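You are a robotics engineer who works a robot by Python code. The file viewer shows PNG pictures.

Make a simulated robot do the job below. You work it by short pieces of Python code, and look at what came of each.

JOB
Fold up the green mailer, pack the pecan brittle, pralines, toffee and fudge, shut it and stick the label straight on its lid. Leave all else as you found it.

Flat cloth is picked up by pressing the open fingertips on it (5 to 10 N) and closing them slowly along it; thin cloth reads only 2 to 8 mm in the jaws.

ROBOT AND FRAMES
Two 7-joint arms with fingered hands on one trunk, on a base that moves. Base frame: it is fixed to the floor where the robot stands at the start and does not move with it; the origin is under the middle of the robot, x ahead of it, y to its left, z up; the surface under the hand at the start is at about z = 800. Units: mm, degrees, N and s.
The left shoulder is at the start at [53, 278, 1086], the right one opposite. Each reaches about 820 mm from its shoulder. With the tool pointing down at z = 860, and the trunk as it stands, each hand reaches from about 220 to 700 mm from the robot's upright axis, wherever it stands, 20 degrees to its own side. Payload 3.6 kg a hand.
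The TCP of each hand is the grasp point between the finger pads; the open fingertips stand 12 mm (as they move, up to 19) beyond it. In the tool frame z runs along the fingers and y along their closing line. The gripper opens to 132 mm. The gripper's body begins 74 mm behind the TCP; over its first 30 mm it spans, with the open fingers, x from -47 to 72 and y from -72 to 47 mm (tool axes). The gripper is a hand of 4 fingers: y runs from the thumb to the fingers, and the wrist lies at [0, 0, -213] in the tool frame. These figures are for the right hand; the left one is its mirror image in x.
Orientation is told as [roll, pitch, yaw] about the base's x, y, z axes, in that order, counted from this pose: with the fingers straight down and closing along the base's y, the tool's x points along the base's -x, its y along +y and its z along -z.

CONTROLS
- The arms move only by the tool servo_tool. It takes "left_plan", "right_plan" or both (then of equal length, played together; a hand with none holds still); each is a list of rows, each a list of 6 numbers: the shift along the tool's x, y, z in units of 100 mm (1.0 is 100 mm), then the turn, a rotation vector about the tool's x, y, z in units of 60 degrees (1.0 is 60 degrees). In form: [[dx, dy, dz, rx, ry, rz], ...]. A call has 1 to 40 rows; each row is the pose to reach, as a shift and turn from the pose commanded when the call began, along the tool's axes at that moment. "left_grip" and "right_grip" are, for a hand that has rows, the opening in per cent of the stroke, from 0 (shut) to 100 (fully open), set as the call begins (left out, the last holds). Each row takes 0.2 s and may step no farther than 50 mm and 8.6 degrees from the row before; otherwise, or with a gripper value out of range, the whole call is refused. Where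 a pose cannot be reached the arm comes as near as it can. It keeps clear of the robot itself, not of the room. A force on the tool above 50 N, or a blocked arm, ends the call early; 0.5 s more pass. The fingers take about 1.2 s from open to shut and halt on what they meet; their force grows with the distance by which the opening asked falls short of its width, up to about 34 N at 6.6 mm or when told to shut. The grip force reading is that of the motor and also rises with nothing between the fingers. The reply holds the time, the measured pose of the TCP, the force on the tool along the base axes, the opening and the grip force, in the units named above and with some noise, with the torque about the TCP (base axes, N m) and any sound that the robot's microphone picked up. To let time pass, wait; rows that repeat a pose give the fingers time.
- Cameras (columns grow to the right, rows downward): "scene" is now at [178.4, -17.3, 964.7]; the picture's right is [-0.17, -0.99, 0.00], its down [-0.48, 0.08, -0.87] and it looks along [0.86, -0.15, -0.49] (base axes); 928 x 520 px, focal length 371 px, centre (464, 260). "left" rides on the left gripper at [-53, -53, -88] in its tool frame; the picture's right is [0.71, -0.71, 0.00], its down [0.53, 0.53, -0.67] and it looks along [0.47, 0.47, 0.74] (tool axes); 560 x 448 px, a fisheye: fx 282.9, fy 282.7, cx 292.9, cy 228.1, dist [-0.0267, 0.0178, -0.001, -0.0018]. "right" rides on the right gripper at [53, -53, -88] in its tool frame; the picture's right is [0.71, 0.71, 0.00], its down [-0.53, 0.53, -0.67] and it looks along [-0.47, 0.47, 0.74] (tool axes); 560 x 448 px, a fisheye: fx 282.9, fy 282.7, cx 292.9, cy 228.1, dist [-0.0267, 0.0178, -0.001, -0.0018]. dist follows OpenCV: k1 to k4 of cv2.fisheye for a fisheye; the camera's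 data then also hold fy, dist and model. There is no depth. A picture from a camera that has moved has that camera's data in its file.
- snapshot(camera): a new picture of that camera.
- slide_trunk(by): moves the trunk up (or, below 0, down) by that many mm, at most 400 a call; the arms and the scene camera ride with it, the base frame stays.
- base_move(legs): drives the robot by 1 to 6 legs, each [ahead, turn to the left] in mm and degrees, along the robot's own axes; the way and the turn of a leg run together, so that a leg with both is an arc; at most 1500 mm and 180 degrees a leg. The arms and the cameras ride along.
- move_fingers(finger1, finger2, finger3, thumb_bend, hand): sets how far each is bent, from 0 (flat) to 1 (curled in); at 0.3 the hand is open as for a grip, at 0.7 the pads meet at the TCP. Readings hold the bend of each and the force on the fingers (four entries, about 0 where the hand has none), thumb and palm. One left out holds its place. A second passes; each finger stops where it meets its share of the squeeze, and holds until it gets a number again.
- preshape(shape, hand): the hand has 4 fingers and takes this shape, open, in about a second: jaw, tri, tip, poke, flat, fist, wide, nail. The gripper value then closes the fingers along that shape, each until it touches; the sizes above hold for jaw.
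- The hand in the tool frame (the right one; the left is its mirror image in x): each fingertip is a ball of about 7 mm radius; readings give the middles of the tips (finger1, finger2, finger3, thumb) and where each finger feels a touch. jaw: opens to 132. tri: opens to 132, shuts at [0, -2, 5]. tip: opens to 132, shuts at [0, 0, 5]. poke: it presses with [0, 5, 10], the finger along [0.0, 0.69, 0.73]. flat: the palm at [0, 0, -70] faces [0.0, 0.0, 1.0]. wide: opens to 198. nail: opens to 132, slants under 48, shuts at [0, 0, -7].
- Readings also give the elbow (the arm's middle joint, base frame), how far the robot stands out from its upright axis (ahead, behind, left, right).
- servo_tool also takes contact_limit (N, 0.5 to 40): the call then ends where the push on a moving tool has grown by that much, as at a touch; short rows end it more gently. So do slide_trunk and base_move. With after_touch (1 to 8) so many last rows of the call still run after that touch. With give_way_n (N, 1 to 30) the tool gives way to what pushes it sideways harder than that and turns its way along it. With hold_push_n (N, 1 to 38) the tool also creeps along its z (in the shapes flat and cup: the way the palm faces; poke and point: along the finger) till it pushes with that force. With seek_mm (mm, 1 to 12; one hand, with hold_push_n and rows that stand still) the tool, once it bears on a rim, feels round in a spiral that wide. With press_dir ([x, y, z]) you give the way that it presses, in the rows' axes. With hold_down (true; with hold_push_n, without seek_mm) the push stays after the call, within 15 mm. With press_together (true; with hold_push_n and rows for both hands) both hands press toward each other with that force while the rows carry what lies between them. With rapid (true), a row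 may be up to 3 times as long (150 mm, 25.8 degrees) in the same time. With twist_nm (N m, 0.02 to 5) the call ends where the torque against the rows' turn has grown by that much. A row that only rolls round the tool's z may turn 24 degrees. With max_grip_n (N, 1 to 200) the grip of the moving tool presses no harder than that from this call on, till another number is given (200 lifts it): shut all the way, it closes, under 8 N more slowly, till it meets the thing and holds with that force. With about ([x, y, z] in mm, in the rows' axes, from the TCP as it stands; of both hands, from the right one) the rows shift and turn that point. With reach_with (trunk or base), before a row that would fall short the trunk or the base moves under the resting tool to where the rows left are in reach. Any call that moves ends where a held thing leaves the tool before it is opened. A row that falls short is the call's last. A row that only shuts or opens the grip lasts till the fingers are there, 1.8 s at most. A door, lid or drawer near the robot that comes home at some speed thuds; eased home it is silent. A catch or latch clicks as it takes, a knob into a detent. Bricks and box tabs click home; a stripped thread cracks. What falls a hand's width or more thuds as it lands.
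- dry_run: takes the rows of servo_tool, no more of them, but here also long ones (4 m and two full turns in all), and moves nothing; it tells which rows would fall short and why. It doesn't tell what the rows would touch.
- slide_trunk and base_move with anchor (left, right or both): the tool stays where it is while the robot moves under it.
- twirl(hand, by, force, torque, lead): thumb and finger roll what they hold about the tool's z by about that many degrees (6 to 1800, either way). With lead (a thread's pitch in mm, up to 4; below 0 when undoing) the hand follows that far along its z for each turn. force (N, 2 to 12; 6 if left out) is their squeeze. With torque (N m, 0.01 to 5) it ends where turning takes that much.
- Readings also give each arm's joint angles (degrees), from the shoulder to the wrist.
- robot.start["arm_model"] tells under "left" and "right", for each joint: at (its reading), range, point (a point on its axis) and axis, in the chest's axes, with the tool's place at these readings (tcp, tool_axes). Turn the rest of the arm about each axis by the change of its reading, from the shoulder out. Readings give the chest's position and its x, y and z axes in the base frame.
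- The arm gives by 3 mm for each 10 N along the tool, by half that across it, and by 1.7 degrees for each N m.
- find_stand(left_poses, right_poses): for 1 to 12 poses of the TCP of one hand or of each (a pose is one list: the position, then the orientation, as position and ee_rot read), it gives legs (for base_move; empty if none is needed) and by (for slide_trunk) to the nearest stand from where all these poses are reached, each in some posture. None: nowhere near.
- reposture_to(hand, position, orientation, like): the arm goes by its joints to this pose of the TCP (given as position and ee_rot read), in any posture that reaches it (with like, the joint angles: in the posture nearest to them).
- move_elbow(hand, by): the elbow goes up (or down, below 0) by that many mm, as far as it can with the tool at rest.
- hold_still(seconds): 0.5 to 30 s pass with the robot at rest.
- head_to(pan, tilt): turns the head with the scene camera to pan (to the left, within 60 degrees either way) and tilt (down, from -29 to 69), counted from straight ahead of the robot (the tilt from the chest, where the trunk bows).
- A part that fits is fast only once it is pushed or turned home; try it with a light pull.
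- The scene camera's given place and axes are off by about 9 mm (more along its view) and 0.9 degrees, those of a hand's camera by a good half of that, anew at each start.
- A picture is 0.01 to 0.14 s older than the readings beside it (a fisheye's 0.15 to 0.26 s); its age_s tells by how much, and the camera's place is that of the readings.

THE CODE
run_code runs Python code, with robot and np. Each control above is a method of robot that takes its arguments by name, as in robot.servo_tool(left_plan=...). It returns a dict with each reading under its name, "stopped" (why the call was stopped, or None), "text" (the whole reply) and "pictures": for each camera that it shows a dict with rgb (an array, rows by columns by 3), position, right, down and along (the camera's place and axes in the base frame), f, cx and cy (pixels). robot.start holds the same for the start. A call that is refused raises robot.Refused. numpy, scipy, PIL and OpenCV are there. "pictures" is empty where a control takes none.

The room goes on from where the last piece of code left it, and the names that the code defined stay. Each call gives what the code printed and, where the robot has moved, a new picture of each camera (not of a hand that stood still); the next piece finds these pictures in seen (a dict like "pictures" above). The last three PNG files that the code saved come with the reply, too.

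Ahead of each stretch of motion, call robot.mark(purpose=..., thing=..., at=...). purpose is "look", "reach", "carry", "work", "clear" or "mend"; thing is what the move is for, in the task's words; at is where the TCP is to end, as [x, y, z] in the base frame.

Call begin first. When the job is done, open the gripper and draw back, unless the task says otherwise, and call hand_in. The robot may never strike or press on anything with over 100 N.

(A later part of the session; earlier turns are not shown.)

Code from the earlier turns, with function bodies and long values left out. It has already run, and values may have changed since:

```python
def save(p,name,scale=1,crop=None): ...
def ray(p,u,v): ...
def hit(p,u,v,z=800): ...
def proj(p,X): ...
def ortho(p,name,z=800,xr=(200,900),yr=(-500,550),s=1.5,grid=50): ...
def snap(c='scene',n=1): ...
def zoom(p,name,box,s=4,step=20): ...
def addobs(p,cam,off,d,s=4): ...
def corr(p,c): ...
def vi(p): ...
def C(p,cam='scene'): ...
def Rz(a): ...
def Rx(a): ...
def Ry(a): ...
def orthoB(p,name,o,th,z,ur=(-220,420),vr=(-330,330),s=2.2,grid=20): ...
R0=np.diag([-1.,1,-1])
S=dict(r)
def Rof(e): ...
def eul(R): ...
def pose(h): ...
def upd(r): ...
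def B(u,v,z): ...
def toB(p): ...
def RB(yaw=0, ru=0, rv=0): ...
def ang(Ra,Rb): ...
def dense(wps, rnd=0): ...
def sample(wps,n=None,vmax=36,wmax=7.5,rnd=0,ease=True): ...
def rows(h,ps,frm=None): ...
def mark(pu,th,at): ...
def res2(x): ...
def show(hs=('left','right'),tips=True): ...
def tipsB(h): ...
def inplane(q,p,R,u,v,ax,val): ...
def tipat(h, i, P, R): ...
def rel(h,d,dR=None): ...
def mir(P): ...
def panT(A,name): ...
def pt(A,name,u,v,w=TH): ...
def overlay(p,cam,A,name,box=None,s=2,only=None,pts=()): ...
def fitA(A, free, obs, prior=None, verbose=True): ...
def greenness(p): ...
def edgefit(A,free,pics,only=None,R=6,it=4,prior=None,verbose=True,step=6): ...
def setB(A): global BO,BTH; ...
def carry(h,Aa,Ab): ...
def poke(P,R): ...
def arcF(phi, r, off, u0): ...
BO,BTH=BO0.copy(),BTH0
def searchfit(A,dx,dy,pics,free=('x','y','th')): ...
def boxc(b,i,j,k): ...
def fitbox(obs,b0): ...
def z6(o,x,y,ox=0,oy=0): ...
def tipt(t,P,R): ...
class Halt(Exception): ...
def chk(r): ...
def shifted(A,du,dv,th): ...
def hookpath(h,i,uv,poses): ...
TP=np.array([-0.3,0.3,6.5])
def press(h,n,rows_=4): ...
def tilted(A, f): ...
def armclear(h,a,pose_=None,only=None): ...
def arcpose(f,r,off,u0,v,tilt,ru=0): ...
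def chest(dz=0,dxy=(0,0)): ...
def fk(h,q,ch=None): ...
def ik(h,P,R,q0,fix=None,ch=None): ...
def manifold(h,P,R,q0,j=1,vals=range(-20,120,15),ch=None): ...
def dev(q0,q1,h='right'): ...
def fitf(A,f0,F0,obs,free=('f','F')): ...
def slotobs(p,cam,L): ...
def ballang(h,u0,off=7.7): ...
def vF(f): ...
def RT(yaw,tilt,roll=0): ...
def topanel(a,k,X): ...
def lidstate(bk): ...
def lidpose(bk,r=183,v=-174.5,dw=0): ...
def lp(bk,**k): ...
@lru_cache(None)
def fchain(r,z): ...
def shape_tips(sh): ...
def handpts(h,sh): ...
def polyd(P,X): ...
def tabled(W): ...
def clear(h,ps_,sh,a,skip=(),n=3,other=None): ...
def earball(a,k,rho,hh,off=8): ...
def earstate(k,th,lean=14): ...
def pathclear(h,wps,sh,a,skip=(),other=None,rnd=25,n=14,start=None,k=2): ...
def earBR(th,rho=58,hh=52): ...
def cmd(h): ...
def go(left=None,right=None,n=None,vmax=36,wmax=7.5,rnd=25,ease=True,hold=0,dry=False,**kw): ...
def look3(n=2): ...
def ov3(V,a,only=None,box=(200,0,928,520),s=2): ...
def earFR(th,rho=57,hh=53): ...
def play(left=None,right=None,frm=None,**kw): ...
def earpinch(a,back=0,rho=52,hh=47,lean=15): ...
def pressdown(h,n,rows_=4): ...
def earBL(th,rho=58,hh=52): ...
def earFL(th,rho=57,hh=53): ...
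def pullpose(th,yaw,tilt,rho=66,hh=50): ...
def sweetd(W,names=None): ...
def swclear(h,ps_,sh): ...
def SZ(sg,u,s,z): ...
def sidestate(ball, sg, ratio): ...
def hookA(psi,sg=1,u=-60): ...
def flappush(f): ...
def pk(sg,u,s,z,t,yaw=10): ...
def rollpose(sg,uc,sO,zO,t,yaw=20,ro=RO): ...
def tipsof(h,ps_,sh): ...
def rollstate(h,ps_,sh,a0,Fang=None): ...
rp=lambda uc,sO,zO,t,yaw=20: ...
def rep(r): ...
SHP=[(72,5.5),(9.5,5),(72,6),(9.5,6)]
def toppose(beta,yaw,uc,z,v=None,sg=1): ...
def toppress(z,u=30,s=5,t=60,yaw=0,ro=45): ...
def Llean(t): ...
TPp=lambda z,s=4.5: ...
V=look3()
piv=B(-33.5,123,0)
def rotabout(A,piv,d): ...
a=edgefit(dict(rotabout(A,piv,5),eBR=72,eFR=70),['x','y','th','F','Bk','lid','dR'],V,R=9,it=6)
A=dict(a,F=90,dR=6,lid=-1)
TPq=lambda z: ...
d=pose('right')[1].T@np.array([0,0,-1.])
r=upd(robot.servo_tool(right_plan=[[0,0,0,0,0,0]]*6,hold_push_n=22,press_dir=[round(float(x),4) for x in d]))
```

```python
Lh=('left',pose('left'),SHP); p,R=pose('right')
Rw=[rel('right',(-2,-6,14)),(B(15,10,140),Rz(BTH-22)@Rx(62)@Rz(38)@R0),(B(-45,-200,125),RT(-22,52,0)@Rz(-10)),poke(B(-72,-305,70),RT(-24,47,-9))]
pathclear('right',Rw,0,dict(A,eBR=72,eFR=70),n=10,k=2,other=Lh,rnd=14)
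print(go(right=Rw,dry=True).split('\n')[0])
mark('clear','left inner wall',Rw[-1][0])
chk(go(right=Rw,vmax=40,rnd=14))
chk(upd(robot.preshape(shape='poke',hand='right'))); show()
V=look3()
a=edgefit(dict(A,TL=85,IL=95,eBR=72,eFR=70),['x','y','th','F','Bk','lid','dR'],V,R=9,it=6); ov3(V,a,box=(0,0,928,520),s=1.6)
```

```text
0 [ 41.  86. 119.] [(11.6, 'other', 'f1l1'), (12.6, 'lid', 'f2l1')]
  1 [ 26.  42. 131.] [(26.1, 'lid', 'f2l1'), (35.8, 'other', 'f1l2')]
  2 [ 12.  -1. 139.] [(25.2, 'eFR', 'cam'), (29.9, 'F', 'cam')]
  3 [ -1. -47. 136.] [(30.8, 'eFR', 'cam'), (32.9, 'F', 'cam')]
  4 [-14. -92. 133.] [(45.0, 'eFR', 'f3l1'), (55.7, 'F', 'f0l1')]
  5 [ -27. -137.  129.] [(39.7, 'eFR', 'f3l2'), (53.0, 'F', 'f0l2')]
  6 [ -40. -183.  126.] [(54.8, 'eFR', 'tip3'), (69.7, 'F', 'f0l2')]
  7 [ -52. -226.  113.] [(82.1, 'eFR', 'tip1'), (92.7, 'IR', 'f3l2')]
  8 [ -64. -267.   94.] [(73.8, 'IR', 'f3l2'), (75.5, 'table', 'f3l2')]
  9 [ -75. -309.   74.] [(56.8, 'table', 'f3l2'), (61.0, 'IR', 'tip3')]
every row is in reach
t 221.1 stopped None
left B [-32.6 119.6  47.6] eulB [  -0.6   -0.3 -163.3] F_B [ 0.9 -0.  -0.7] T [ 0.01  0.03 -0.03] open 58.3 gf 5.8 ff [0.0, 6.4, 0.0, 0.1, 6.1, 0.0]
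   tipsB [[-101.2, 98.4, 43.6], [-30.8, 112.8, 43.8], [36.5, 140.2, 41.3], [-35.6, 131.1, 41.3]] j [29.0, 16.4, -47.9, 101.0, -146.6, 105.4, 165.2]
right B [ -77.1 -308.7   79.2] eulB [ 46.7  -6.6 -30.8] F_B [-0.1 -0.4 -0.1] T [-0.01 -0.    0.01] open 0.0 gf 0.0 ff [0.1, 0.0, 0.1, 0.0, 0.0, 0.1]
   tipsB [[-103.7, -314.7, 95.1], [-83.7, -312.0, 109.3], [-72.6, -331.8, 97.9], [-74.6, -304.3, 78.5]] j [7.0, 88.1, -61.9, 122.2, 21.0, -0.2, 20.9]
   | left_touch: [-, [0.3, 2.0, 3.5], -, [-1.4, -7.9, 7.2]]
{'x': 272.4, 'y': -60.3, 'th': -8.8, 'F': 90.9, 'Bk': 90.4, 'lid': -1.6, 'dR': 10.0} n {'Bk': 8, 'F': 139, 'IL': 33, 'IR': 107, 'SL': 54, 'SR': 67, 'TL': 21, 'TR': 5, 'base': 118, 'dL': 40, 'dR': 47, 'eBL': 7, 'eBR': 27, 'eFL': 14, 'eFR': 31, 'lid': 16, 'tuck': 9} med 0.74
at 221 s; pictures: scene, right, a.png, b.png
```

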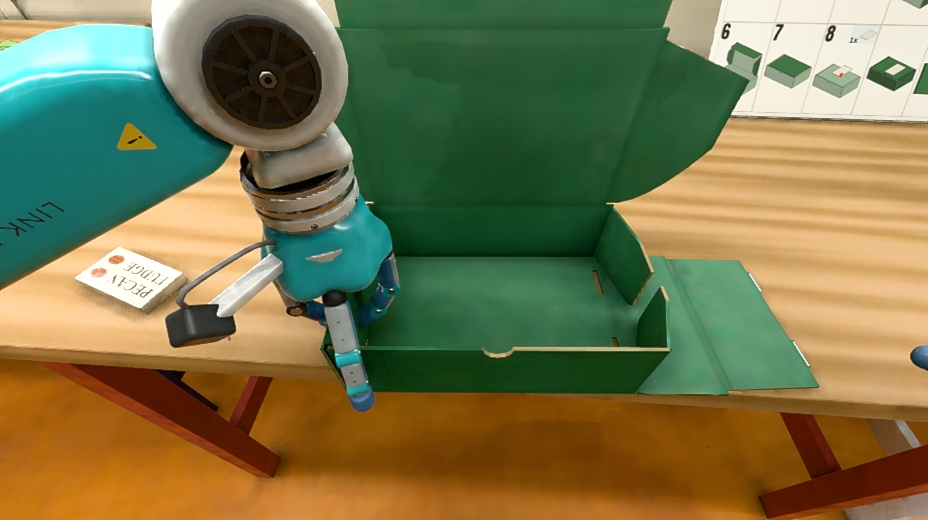

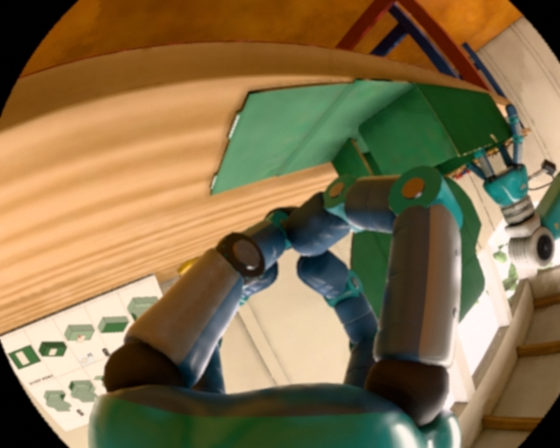

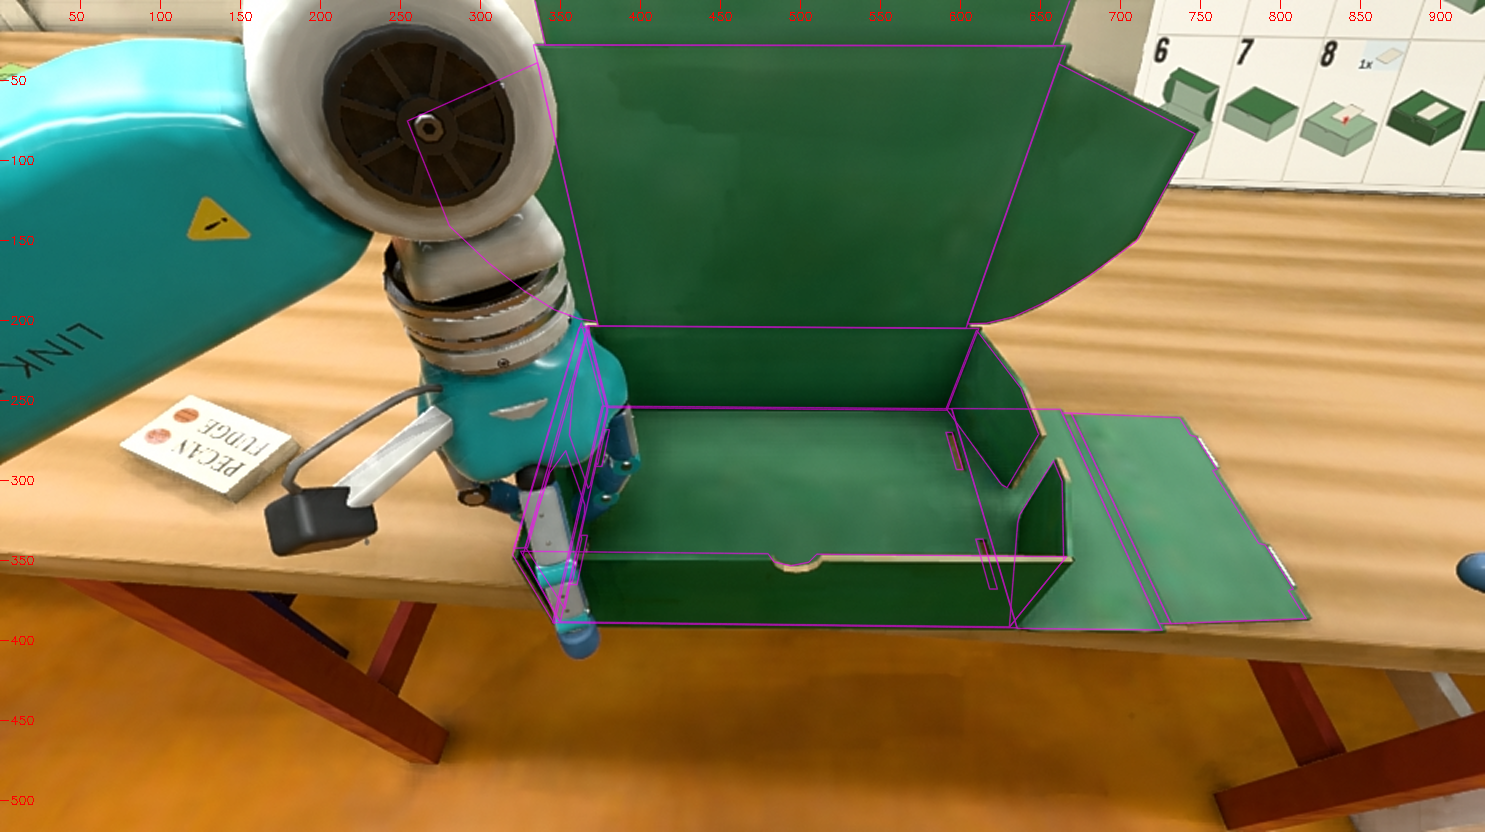

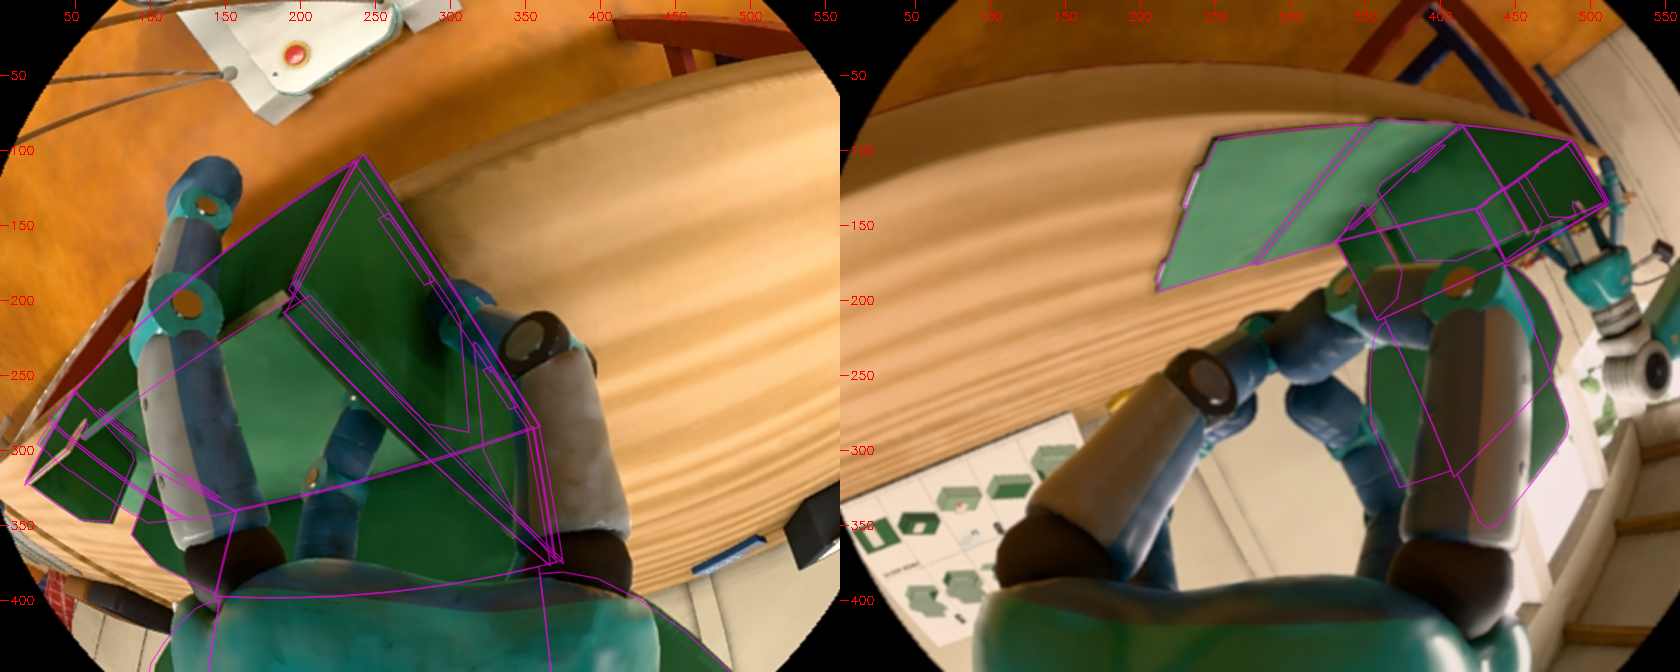

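```python
A=dict(a,TL=88,IL=92,dR=8); setB(A); print(S['right_fingertips'])
p,R=pose('left')
Lw=[(p+np.array([0,0,54.]),R),(B(-12,123.5,104),RB(150)),(B(-6,123.5,101),RB(135))]
pathclear('left',Lw,100,A,n=7,k=2,rnd=8)
G=(B(-6,123.5,44),RB(135)); print(clear('left',G,32,A,n=3))
mark('reach','locked left wall',G[0])
s0=[(p,R)]*2+sample([(p,R)]+Lw,vmax=26,wmax=8,rnd=8)
r=play(left=s0,left_grip=100,max_grip_n=200); show(('left',)); chk(r)
V=look3()
a=edgefit(dict(A,F=84,Bk=84),['x','y','th','F','Bk','lid','dR'],V,R=9,it=6); ov3(V,a,box=(0,0,928,520),s=1.6)
```

```text
[[17.8, 0.3, -26.0], [0.5, 17.9, -25.3], [-17.7, 0.2, -24.3], [0.2, 3.0, 4.2]]
  0 [-34. 119.  96.] [(8.8, 'SL', 'tip2'), (8.8, 'TL', 'tip2')]
  1 [-29. 120. 102.] [(9.8, 'SL', 'tip2'), (9.8, 'TL', 'tip2')]
  2 [-24. 121. 103.] [(10.9, 'IL', 'tip2'), (10.9, 'TL', 'tip2')]
  3 [-19. 122. 103.] [(17.2, 'IL', 'tip2'), (17.2, 'TL', 'tip2')]
  4 [-15. 123. 104.] [(20.4, 'lid', 'tip2'), (25.3, 'SL', 'tip0')]
  5 [-10. 124. 103.] [(22.3, 'lid', 'tip2'), (25.9, 'F', 'tip1')]
  6 [ -6. 123. 101.] [(20.0, 'F', 'tip1'), (26.5, 'lid', 'tip2')]
[(8.6, 'SL', 'tip3'), (8.7, 'IL', 'tip1'), (11.7, 'eBL', 'tip2')]
t 224.8 stopped None
left B [ -5.7 123.8  98.9] eulB [ -0.3   0.  135.2] F_B [ 0.3  0.2 -0.3] T [0.01 0.01 0.02] open 0.0 gf 0.0 ff [0.1, 0.0, 0.0, 0.0, 0.1, 0.0]
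   tipsB [[-19.2, 137.4, 126.5], [-19.5, 110.5, 125.9], [8.5, 109.3, 125.6], [-5.8, 124.0, 92.5]] j [49.1, 28.5, -61.9, 103.3, -123.7, 96.2, 119.3]
{'x': 287.7, 'y': -67.2, 'th': -10.1, 'F': 76.1, 'Bk': 85.4, 'lid': 10.0, 'dR': 5.1} n {'Bk': 24, 'F': 7, 'IL': 15, 'IR': 6, 'SL': 21, 'SR': 15, 'TL': 13, 'TR': 2, 'base': 3, 'dL': 4, 'dR': 17, 'eBL': 14, 'eBR': 9, 'eFL': 8, 'eFR': 6, 'lid': 10, 'tuck': 0} med 0.91
at 225 s; pictures: scene, left, a.png, b.png
```

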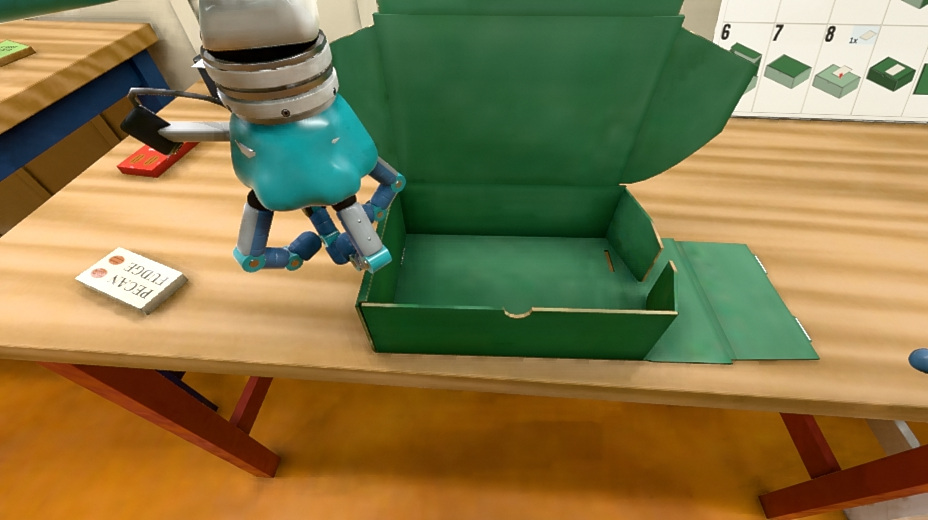

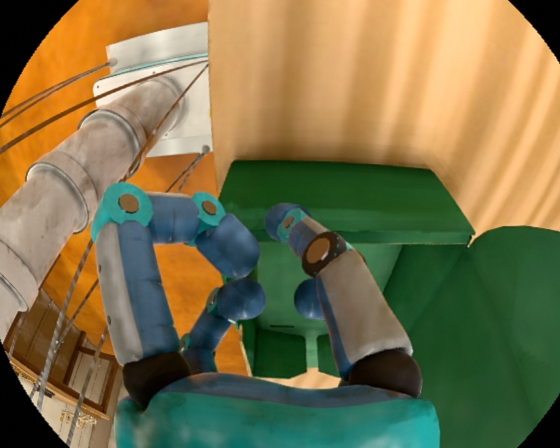

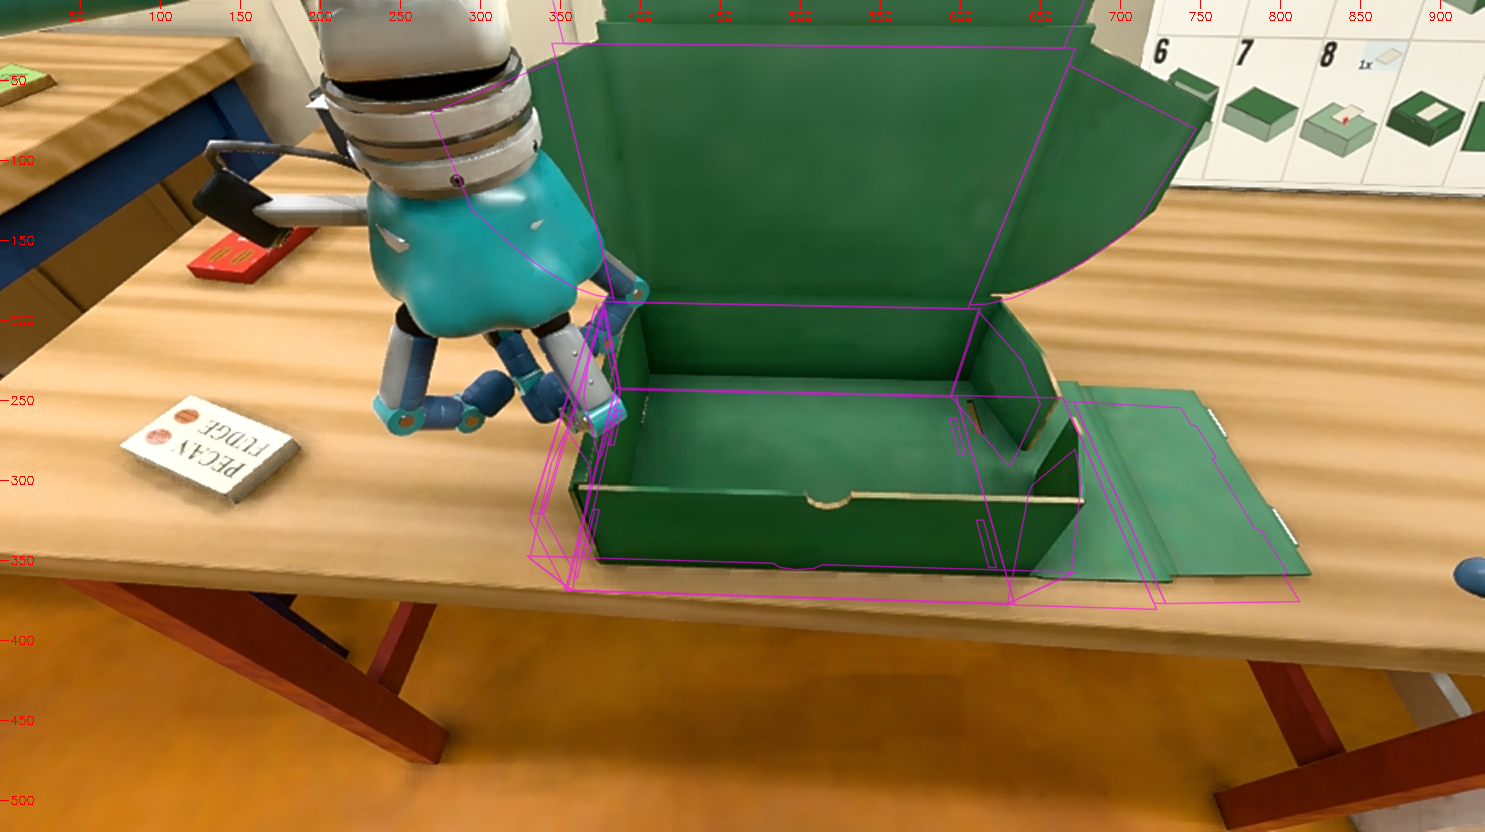

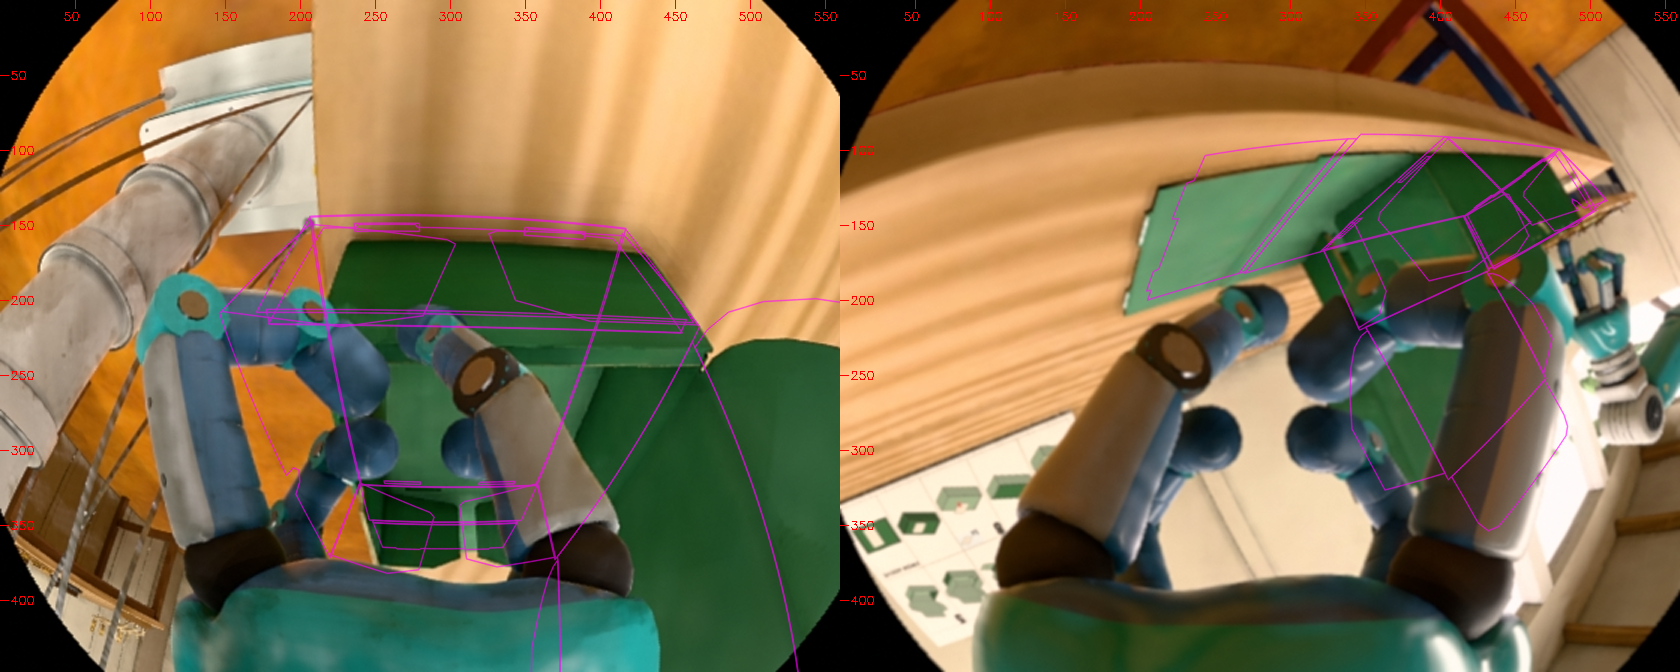

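```python
sc=V[0][0]
obs=[(sc,'scene','IR',73.4,-287,745,244),(sc,'scene','IR',-73.4,-287,819,359),(sc,'scene','base',-80.3,126.8,375,351),(sc,'scene','F',-157.5,123.3,361,304),(sc,'scene','F',-157.5,-123.3,676,313),(sc,'scene','lid',313,115.3,373,14),(sc,'scene','lid',313,-115.3,683,16),(sc,'scene','base',58,-120,605,251),(sc,'scene','Bk',157.5,-123.3,625,185)]
a=fitA(A,['x','y','th','F','Bk','lid'],obs)
mark('reach','locked left wall',B(30,100,44))
chk(upd(robot.preshape(shape='jaw',hand='left'))); show(('left',))
V=look3()
a=edgefit(a,['x','y','th','F','Bk','lid','dR','dL'],V,R=6,it=5); ov3(V,a,box=(0,0,928,520),s=1.6)
```

```text
{'x': 302.7, 'y': -85.6, 'th': -10.2, 'F': 90.6, 'Bk': 88.4, 'lid': 2.5} res [-0.2  0.5 -0.7 -0.2 -1.   0.4 -0.1 -0.2  0.7 -0.1  0.9  0.1 -0.4  0.8  1.  -0.5 -0.1  0.2]
t 225.7 stopped None
left B [ -5.7 123.9  98.8] eulB [ -0.3   0.  135.2] F_B [-0.6  0.4  0.4] T [-0.01  0.04  0.02] open 128.1 gf 0.1 ff [0.0, 0.1, 0.0, 0.0, 0.0, 0.0]
   tipsB [[-56.1, 173.6, 92.4], [-55.5, 73.4, 92.7], [45.1, 73.3, 93.3], [44.6, 174.9, 93.1]] j [49.1, 28.5, -61.9, 103.3, -123.7, 96.2, 119.3]
{'x': 303.1, 'y': -85.2, 'th': -10.1, 'F': 91.8, 'Bk': 90.8, 'lid': -1.1, 'dR': 9.5, 'dL': 0.9} n {'Bk': 9, 'F': 170, 'IL': 24, 'IR': 95, 'SL': 100, 'SR': 49, 'TL': 27, 'TR': 1, 'base': 111, 'dL': 22, 'dR': 29, 'eBL': 13, 'eBR': 25, 'eFL': 36, 'eFR': 14, 'lid': 8, 'tuck': 0} med 0.9
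at 226 s; pictures: scene, left, a.png, b.png
```

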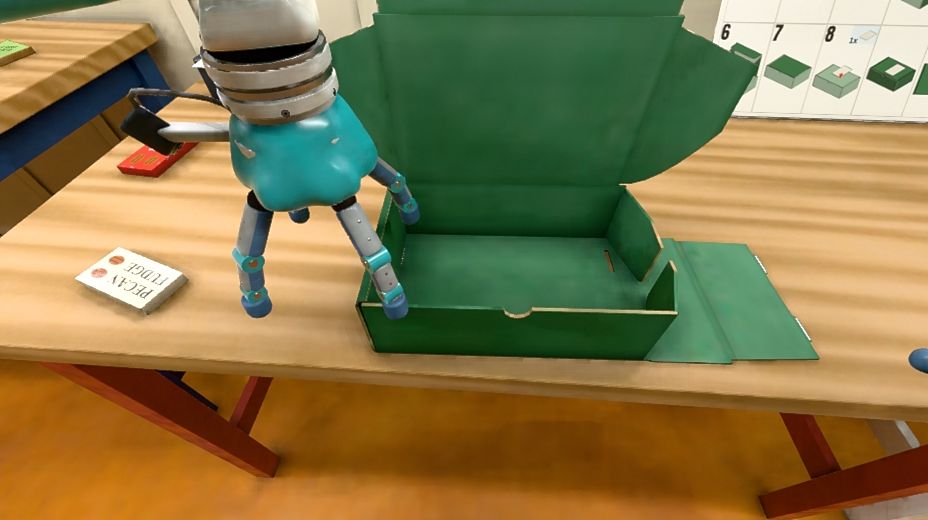

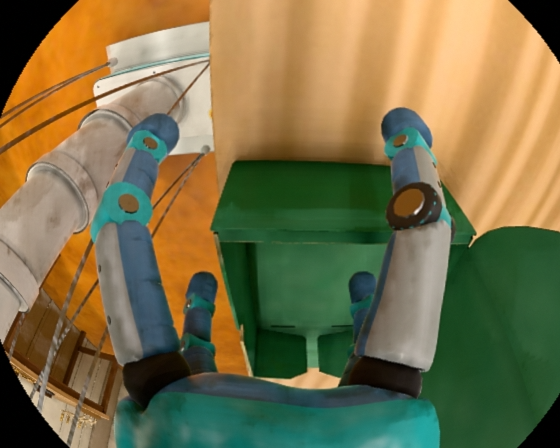

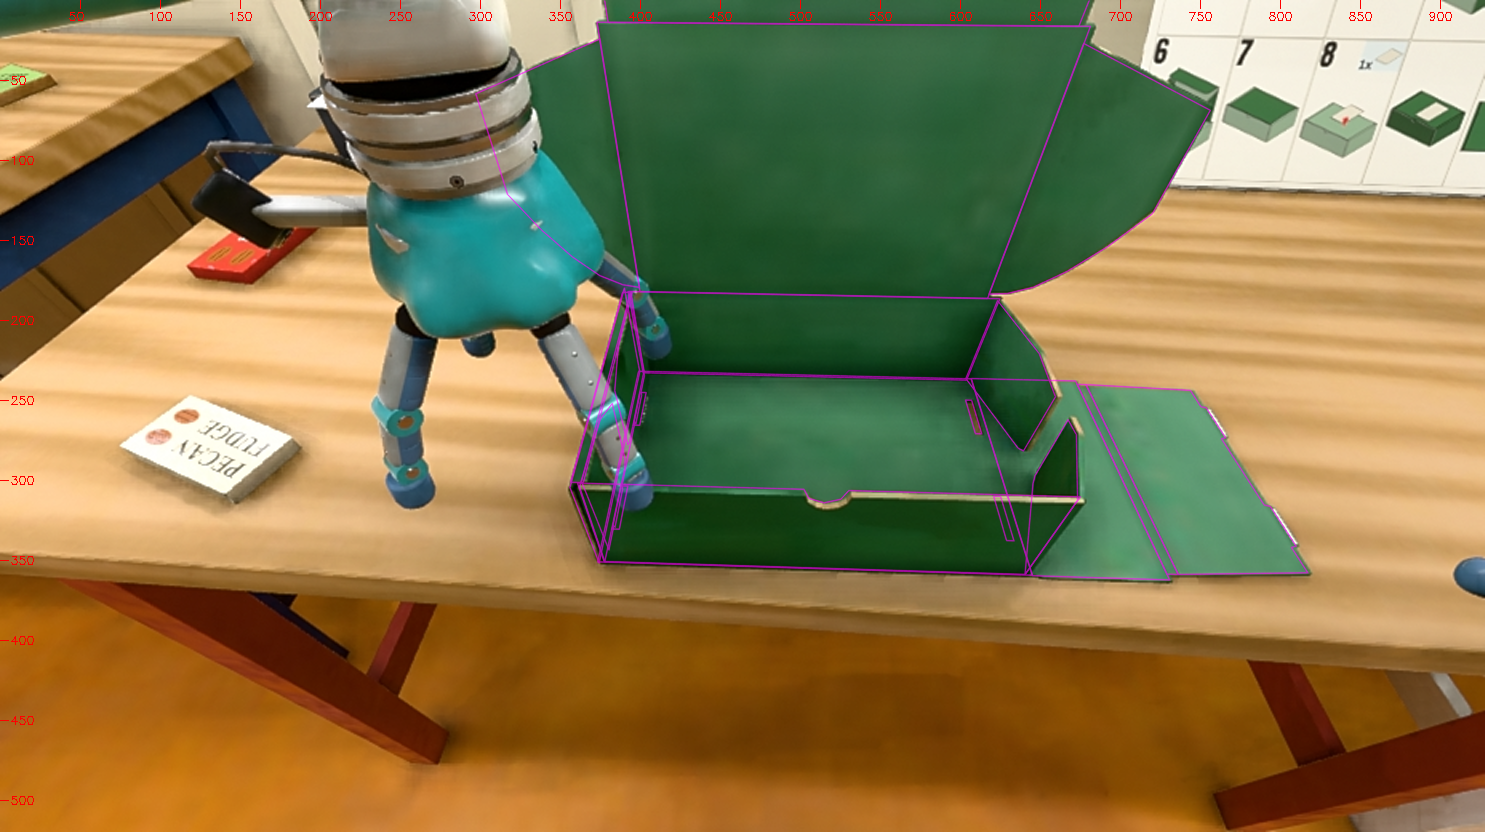

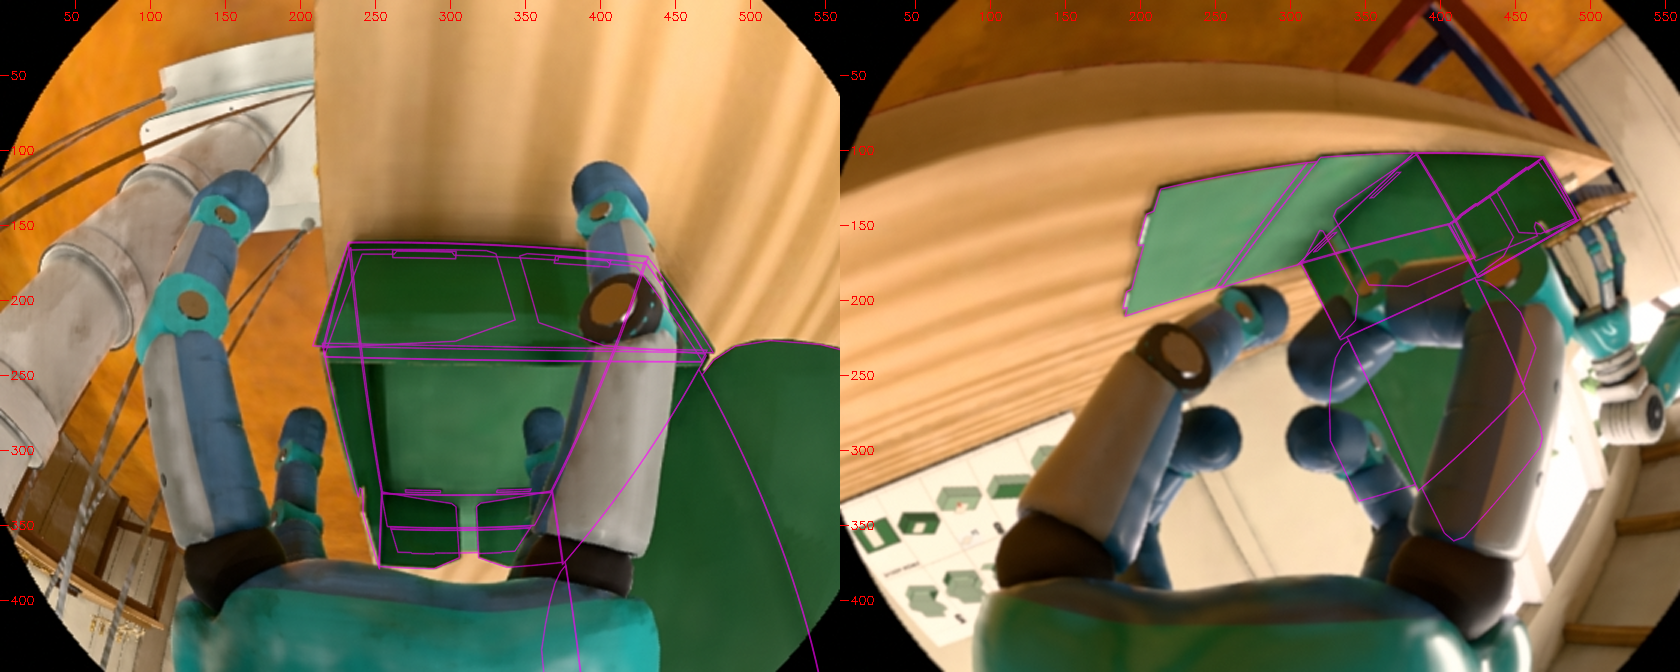

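```python
A=dict(a,F=90.8,Bk=90.3,lid=-0.8); setB(A)
G=(B(0,123.2,46),RB(135))
Lw=[(B(-4,124,96),RB(135)),G]
pathclear('left',Lw,60,A,n=6,k=2,rnd=20)
mark('reach','locked left wall',G[0])
chk(go(left=Lw,vmax=24,rnd=20,left_grip=40,max_grip_n=12)); show(('left',))
r=upd(robot.servo_tool(left_plan=[[0,0,0,0,0,0]],left_grip=0)); show(('left',))
A2=dict(A,x=253.0,y=-63.0,th=-13.5)
def inpose(A2,u,v,z,R): 
    Q=Rz(A2['th']-BTH); return (np.array([A2['x'],A2['y'],800.])+Rz(A2['th'])@np.array([u,v,z],float),Q@R)
T=inpose(A2,*toB(pose('left')[0]),pose('left')[1]); print(T[0].round(1),go(left=[T],dry=True).split('\n')[0],clear('right',pose('right'),'poke',A2))
```

```text
0 [-30. 137.  98.] [(13.1, 'IL', 'tip2'), (13.1, 'TL', 'tip2')]
  1 [-17. 130.  96.] [(17.7, 'IL', 'tip2'), (17.7, 'TL', 'tip2')]
  2 [ -6. 125.  89.] [(20.3, 'IL', 'tip2'), (20.3, 'TL', 'tip2')]
  3 [ -2. 124.  75.] [(19.6, 'tuck', 'wrist'), (21.6, 'IL', 'tip1')]
  4 [ -1. 123.  60.] [(19.2, 'tuck', 'wrist'), (21.6, 'SL', 'tip0')]
  5 [ -0. 123.  46.] [(19.1, 'tuck', 'wrist'), (21.4, 'SL', 'tip3')]
t 227.4 stopped None
left B [  0.4 122.1  47. ] eulB [  0.3   0.1 134.7] F_B [-0.4 -0.1 -0.8] T [ 0.04 -0.02  0.06] open 57.3 gf 0.1 ff [0.0, 0.0, 0.1, 0.0, 0.0, 0.0]
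   tipsB [[-21.1, 143.3, 42.8], [-21.1, 100.7, 41.9], [21.7, 100.3, 43.0], [27.4, 148.7, 41.6]] j [50.4, 21.4, -64.6, 84.4, -125.8, 87.0, 109.0]
t 229.3 stopped None
left B [  0.1 122.5  47.3] eulB [  0.2   0.2 134.8] F_B [ 0.4 -0.4 -0.8] T [-0.02 -0.   -0.01] open 14.7 gf 12.4 ff [9.3, 9.6, 7.0, 0.0, 7.3, 0.0]
   tipsB [[-8.9, 131.5, 42.1], [-8.2, 114.1, 41.8], [8.5, 113.8, 42.4], [10.0, 131.6, 42.4]] j [50.4, 21.5, -64.6, 84.6, -125.8, 87.0, 109.1]
   | left_mean force: [-0.24, 0.02, 0.07] | left_touch: [[-10.1, 2.8, 4.8], [-3.3, 8.9, 5.1], [9.3, -3.0, 4.1], [3.0, -10.1, 5.1]] | right_mean force: [-0.03, -0.03, -0.13]
[281.7  56.1 847.3] every row is in reach [(67.6, 'IR', 'tip3'), (68.2, 'table', 'tip3'), (110.4, 'TR', 'tip3')]
at 229 s; pictures: scene, left
```

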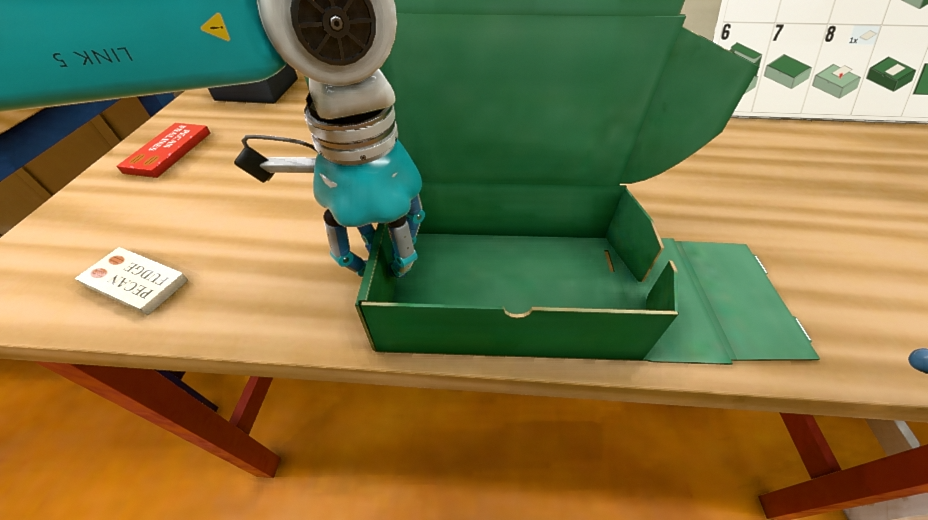

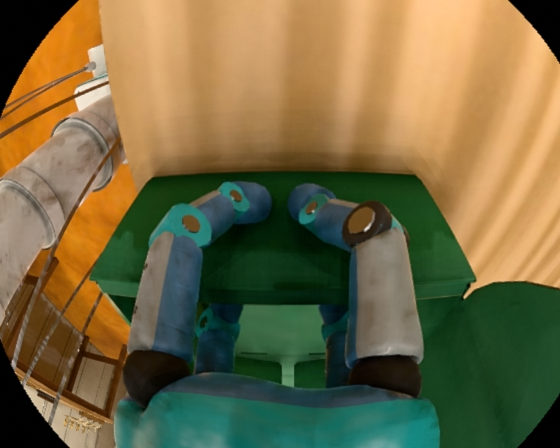

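```python
import inspect
print(A); print(A2)
show()
print(T)
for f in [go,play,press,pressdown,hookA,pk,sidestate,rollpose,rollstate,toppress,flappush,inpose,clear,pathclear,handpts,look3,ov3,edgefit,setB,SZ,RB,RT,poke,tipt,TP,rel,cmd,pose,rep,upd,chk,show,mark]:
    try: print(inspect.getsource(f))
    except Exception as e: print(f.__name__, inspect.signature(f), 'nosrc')
```

```text
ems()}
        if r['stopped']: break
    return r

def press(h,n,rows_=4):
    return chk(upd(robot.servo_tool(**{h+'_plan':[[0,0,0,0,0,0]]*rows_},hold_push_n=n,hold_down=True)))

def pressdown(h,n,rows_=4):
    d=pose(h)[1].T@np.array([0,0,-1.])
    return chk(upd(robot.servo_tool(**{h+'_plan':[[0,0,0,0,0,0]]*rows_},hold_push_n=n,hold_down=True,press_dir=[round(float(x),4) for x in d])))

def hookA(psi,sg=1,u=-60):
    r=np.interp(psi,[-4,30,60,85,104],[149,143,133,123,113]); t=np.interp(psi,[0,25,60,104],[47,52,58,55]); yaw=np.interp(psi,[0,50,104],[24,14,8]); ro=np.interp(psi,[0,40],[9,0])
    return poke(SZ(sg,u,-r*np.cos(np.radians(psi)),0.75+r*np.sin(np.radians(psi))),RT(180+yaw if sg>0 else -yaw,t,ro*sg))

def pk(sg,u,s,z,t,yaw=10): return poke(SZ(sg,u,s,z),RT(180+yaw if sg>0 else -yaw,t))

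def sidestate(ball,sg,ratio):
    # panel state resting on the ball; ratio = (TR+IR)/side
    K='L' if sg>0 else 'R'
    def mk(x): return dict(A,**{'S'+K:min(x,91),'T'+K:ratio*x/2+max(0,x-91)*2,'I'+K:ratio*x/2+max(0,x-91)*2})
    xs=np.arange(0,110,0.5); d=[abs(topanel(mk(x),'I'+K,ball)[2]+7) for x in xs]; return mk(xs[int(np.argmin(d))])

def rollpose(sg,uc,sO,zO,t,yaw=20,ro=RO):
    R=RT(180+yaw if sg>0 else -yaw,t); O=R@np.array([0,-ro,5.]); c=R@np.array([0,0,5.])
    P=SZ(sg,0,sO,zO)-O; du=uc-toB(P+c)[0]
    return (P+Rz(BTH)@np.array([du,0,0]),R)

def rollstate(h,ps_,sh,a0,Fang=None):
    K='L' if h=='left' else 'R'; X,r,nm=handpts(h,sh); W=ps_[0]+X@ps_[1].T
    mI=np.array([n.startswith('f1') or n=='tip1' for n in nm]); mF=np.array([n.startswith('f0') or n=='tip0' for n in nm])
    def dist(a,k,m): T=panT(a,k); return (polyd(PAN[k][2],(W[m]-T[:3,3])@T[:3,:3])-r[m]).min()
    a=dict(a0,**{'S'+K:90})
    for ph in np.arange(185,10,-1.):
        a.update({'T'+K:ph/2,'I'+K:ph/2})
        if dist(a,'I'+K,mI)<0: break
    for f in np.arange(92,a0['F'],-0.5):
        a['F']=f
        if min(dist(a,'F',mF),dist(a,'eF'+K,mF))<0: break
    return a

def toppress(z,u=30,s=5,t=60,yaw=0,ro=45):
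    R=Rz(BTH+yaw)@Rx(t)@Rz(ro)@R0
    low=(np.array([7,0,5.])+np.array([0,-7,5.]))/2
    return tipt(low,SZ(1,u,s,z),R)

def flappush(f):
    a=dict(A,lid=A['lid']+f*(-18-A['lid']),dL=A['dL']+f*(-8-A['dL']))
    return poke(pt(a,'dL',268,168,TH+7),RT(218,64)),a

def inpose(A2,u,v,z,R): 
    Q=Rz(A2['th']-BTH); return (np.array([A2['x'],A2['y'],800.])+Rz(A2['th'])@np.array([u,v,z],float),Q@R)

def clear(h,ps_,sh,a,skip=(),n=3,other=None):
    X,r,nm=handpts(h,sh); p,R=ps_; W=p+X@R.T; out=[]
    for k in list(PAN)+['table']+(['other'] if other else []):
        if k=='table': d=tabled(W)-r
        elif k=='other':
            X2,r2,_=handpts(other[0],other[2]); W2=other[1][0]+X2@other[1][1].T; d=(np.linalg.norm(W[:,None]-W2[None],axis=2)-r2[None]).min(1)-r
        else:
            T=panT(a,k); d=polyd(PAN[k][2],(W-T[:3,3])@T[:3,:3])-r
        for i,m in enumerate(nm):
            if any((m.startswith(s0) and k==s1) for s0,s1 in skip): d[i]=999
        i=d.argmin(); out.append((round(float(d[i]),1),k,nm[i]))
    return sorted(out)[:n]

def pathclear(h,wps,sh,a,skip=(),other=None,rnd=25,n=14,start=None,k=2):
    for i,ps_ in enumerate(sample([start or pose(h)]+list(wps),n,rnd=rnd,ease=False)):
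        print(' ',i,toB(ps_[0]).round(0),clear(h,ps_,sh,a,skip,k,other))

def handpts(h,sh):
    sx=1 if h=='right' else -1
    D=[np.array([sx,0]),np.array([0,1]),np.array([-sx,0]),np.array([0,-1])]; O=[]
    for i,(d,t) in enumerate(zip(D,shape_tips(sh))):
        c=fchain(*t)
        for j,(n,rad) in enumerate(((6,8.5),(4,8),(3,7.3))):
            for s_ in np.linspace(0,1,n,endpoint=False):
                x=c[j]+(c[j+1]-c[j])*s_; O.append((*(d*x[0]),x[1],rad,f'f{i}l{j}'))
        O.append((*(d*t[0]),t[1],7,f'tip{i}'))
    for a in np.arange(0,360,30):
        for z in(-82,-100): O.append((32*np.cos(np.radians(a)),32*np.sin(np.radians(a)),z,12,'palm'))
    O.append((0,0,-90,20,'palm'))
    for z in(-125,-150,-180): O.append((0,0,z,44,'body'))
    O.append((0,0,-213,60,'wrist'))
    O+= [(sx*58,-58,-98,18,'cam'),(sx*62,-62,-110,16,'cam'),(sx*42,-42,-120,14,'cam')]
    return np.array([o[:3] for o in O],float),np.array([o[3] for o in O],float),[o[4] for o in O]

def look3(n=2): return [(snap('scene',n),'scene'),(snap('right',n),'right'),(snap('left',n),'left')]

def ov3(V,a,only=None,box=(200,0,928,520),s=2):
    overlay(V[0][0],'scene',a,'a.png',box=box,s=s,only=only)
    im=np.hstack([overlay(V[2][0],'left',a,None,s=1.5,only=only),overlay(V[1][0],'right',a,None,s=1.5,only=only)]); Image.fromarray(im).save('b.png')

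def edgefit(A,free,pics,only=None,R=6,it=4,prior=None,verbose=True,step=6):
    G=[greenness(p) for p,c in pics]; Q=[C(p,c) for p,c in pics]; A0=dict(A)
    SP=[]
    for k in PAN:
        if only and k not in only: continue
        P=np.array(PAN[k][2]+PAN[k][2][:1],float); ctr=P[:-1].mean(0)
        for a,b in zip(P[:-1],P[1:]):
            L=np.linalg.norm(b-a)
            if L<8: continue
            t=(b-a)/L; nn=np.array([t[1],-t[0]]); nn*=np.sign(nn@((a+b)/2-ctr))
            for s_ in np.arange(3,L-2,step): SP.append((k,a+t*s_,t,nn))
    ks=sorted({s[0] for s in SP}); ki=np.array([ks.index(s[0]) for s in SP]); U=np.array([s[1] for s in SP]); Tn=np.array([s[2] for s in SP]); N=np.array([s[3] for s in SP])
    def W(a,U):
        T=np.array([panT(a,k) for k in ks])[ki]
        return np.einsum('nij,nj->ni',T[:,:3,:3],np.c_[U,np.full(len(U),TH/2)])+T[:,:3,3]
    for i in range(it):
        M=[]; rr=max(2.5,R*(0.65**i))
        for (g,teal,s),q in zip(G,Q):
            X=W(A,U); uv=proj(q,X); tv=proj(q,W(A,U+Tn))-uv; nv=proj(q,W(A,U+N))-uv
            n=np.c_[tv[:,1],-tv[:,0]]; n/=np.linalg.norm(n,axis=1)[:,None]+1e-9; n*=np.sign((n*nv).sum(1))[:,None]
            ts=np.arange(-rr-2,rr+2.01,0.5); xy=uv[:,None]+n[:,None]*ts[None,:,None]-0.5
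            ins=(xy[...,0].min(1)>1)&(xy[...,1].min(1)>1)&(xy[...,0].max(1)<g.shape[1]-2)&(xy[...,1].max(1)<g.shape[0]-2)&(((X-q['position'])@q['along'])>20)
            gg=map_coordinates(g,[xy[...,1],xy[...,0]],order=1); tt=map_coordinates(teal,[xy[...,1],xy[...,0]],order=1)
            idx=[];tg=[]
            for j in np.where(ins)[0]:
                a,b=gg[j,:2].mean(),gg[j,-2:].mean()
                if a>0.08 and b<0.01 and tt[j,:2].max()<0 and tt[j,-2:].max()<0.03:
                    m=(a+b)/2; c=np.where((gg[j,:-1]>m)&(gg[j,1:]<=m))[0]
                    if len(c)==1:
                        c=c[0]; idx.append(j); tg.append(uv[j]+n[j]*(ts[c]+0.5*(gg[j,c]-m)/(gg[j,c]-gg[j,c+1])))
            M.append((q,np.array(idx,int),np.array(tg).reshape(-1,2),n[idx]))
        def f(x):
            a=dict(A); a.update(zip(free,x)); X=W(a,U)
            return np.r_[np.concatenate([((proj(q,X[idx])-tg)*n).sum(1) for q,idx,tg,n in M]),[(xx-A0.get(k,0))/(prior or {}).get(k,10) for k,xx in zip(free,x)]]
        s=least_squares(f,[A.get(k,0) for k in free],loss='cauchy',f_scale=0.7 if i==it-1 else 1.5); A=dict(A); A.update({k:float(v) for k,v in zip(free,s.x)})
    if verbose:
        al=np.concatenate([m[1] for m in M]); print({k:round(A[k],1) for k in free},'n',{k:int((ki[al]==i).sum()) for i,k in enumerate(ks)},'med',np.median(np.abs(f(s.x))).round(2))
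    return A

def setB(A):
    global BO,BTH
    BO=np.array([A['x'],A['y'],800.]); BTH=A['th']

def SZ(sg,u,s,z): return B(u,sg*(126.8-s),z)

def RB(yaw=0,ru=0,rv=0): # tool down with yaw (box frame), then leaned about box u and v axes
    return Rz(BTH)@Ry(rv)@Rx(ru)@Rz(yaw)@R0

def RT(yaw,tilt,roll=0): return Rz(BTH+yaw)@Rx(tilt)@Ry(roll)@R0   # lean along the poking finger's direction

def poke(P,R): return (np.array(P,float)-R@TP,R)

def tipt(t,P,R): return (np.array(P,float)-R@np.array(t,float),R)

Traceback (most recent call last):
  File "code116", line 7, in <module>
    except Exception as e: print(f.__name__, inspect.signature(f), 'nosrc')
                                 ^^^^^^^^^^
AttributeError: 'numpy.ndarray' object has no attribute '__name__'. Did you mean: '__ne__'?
at 229 s; pictures: none, as the robot has not moved
```

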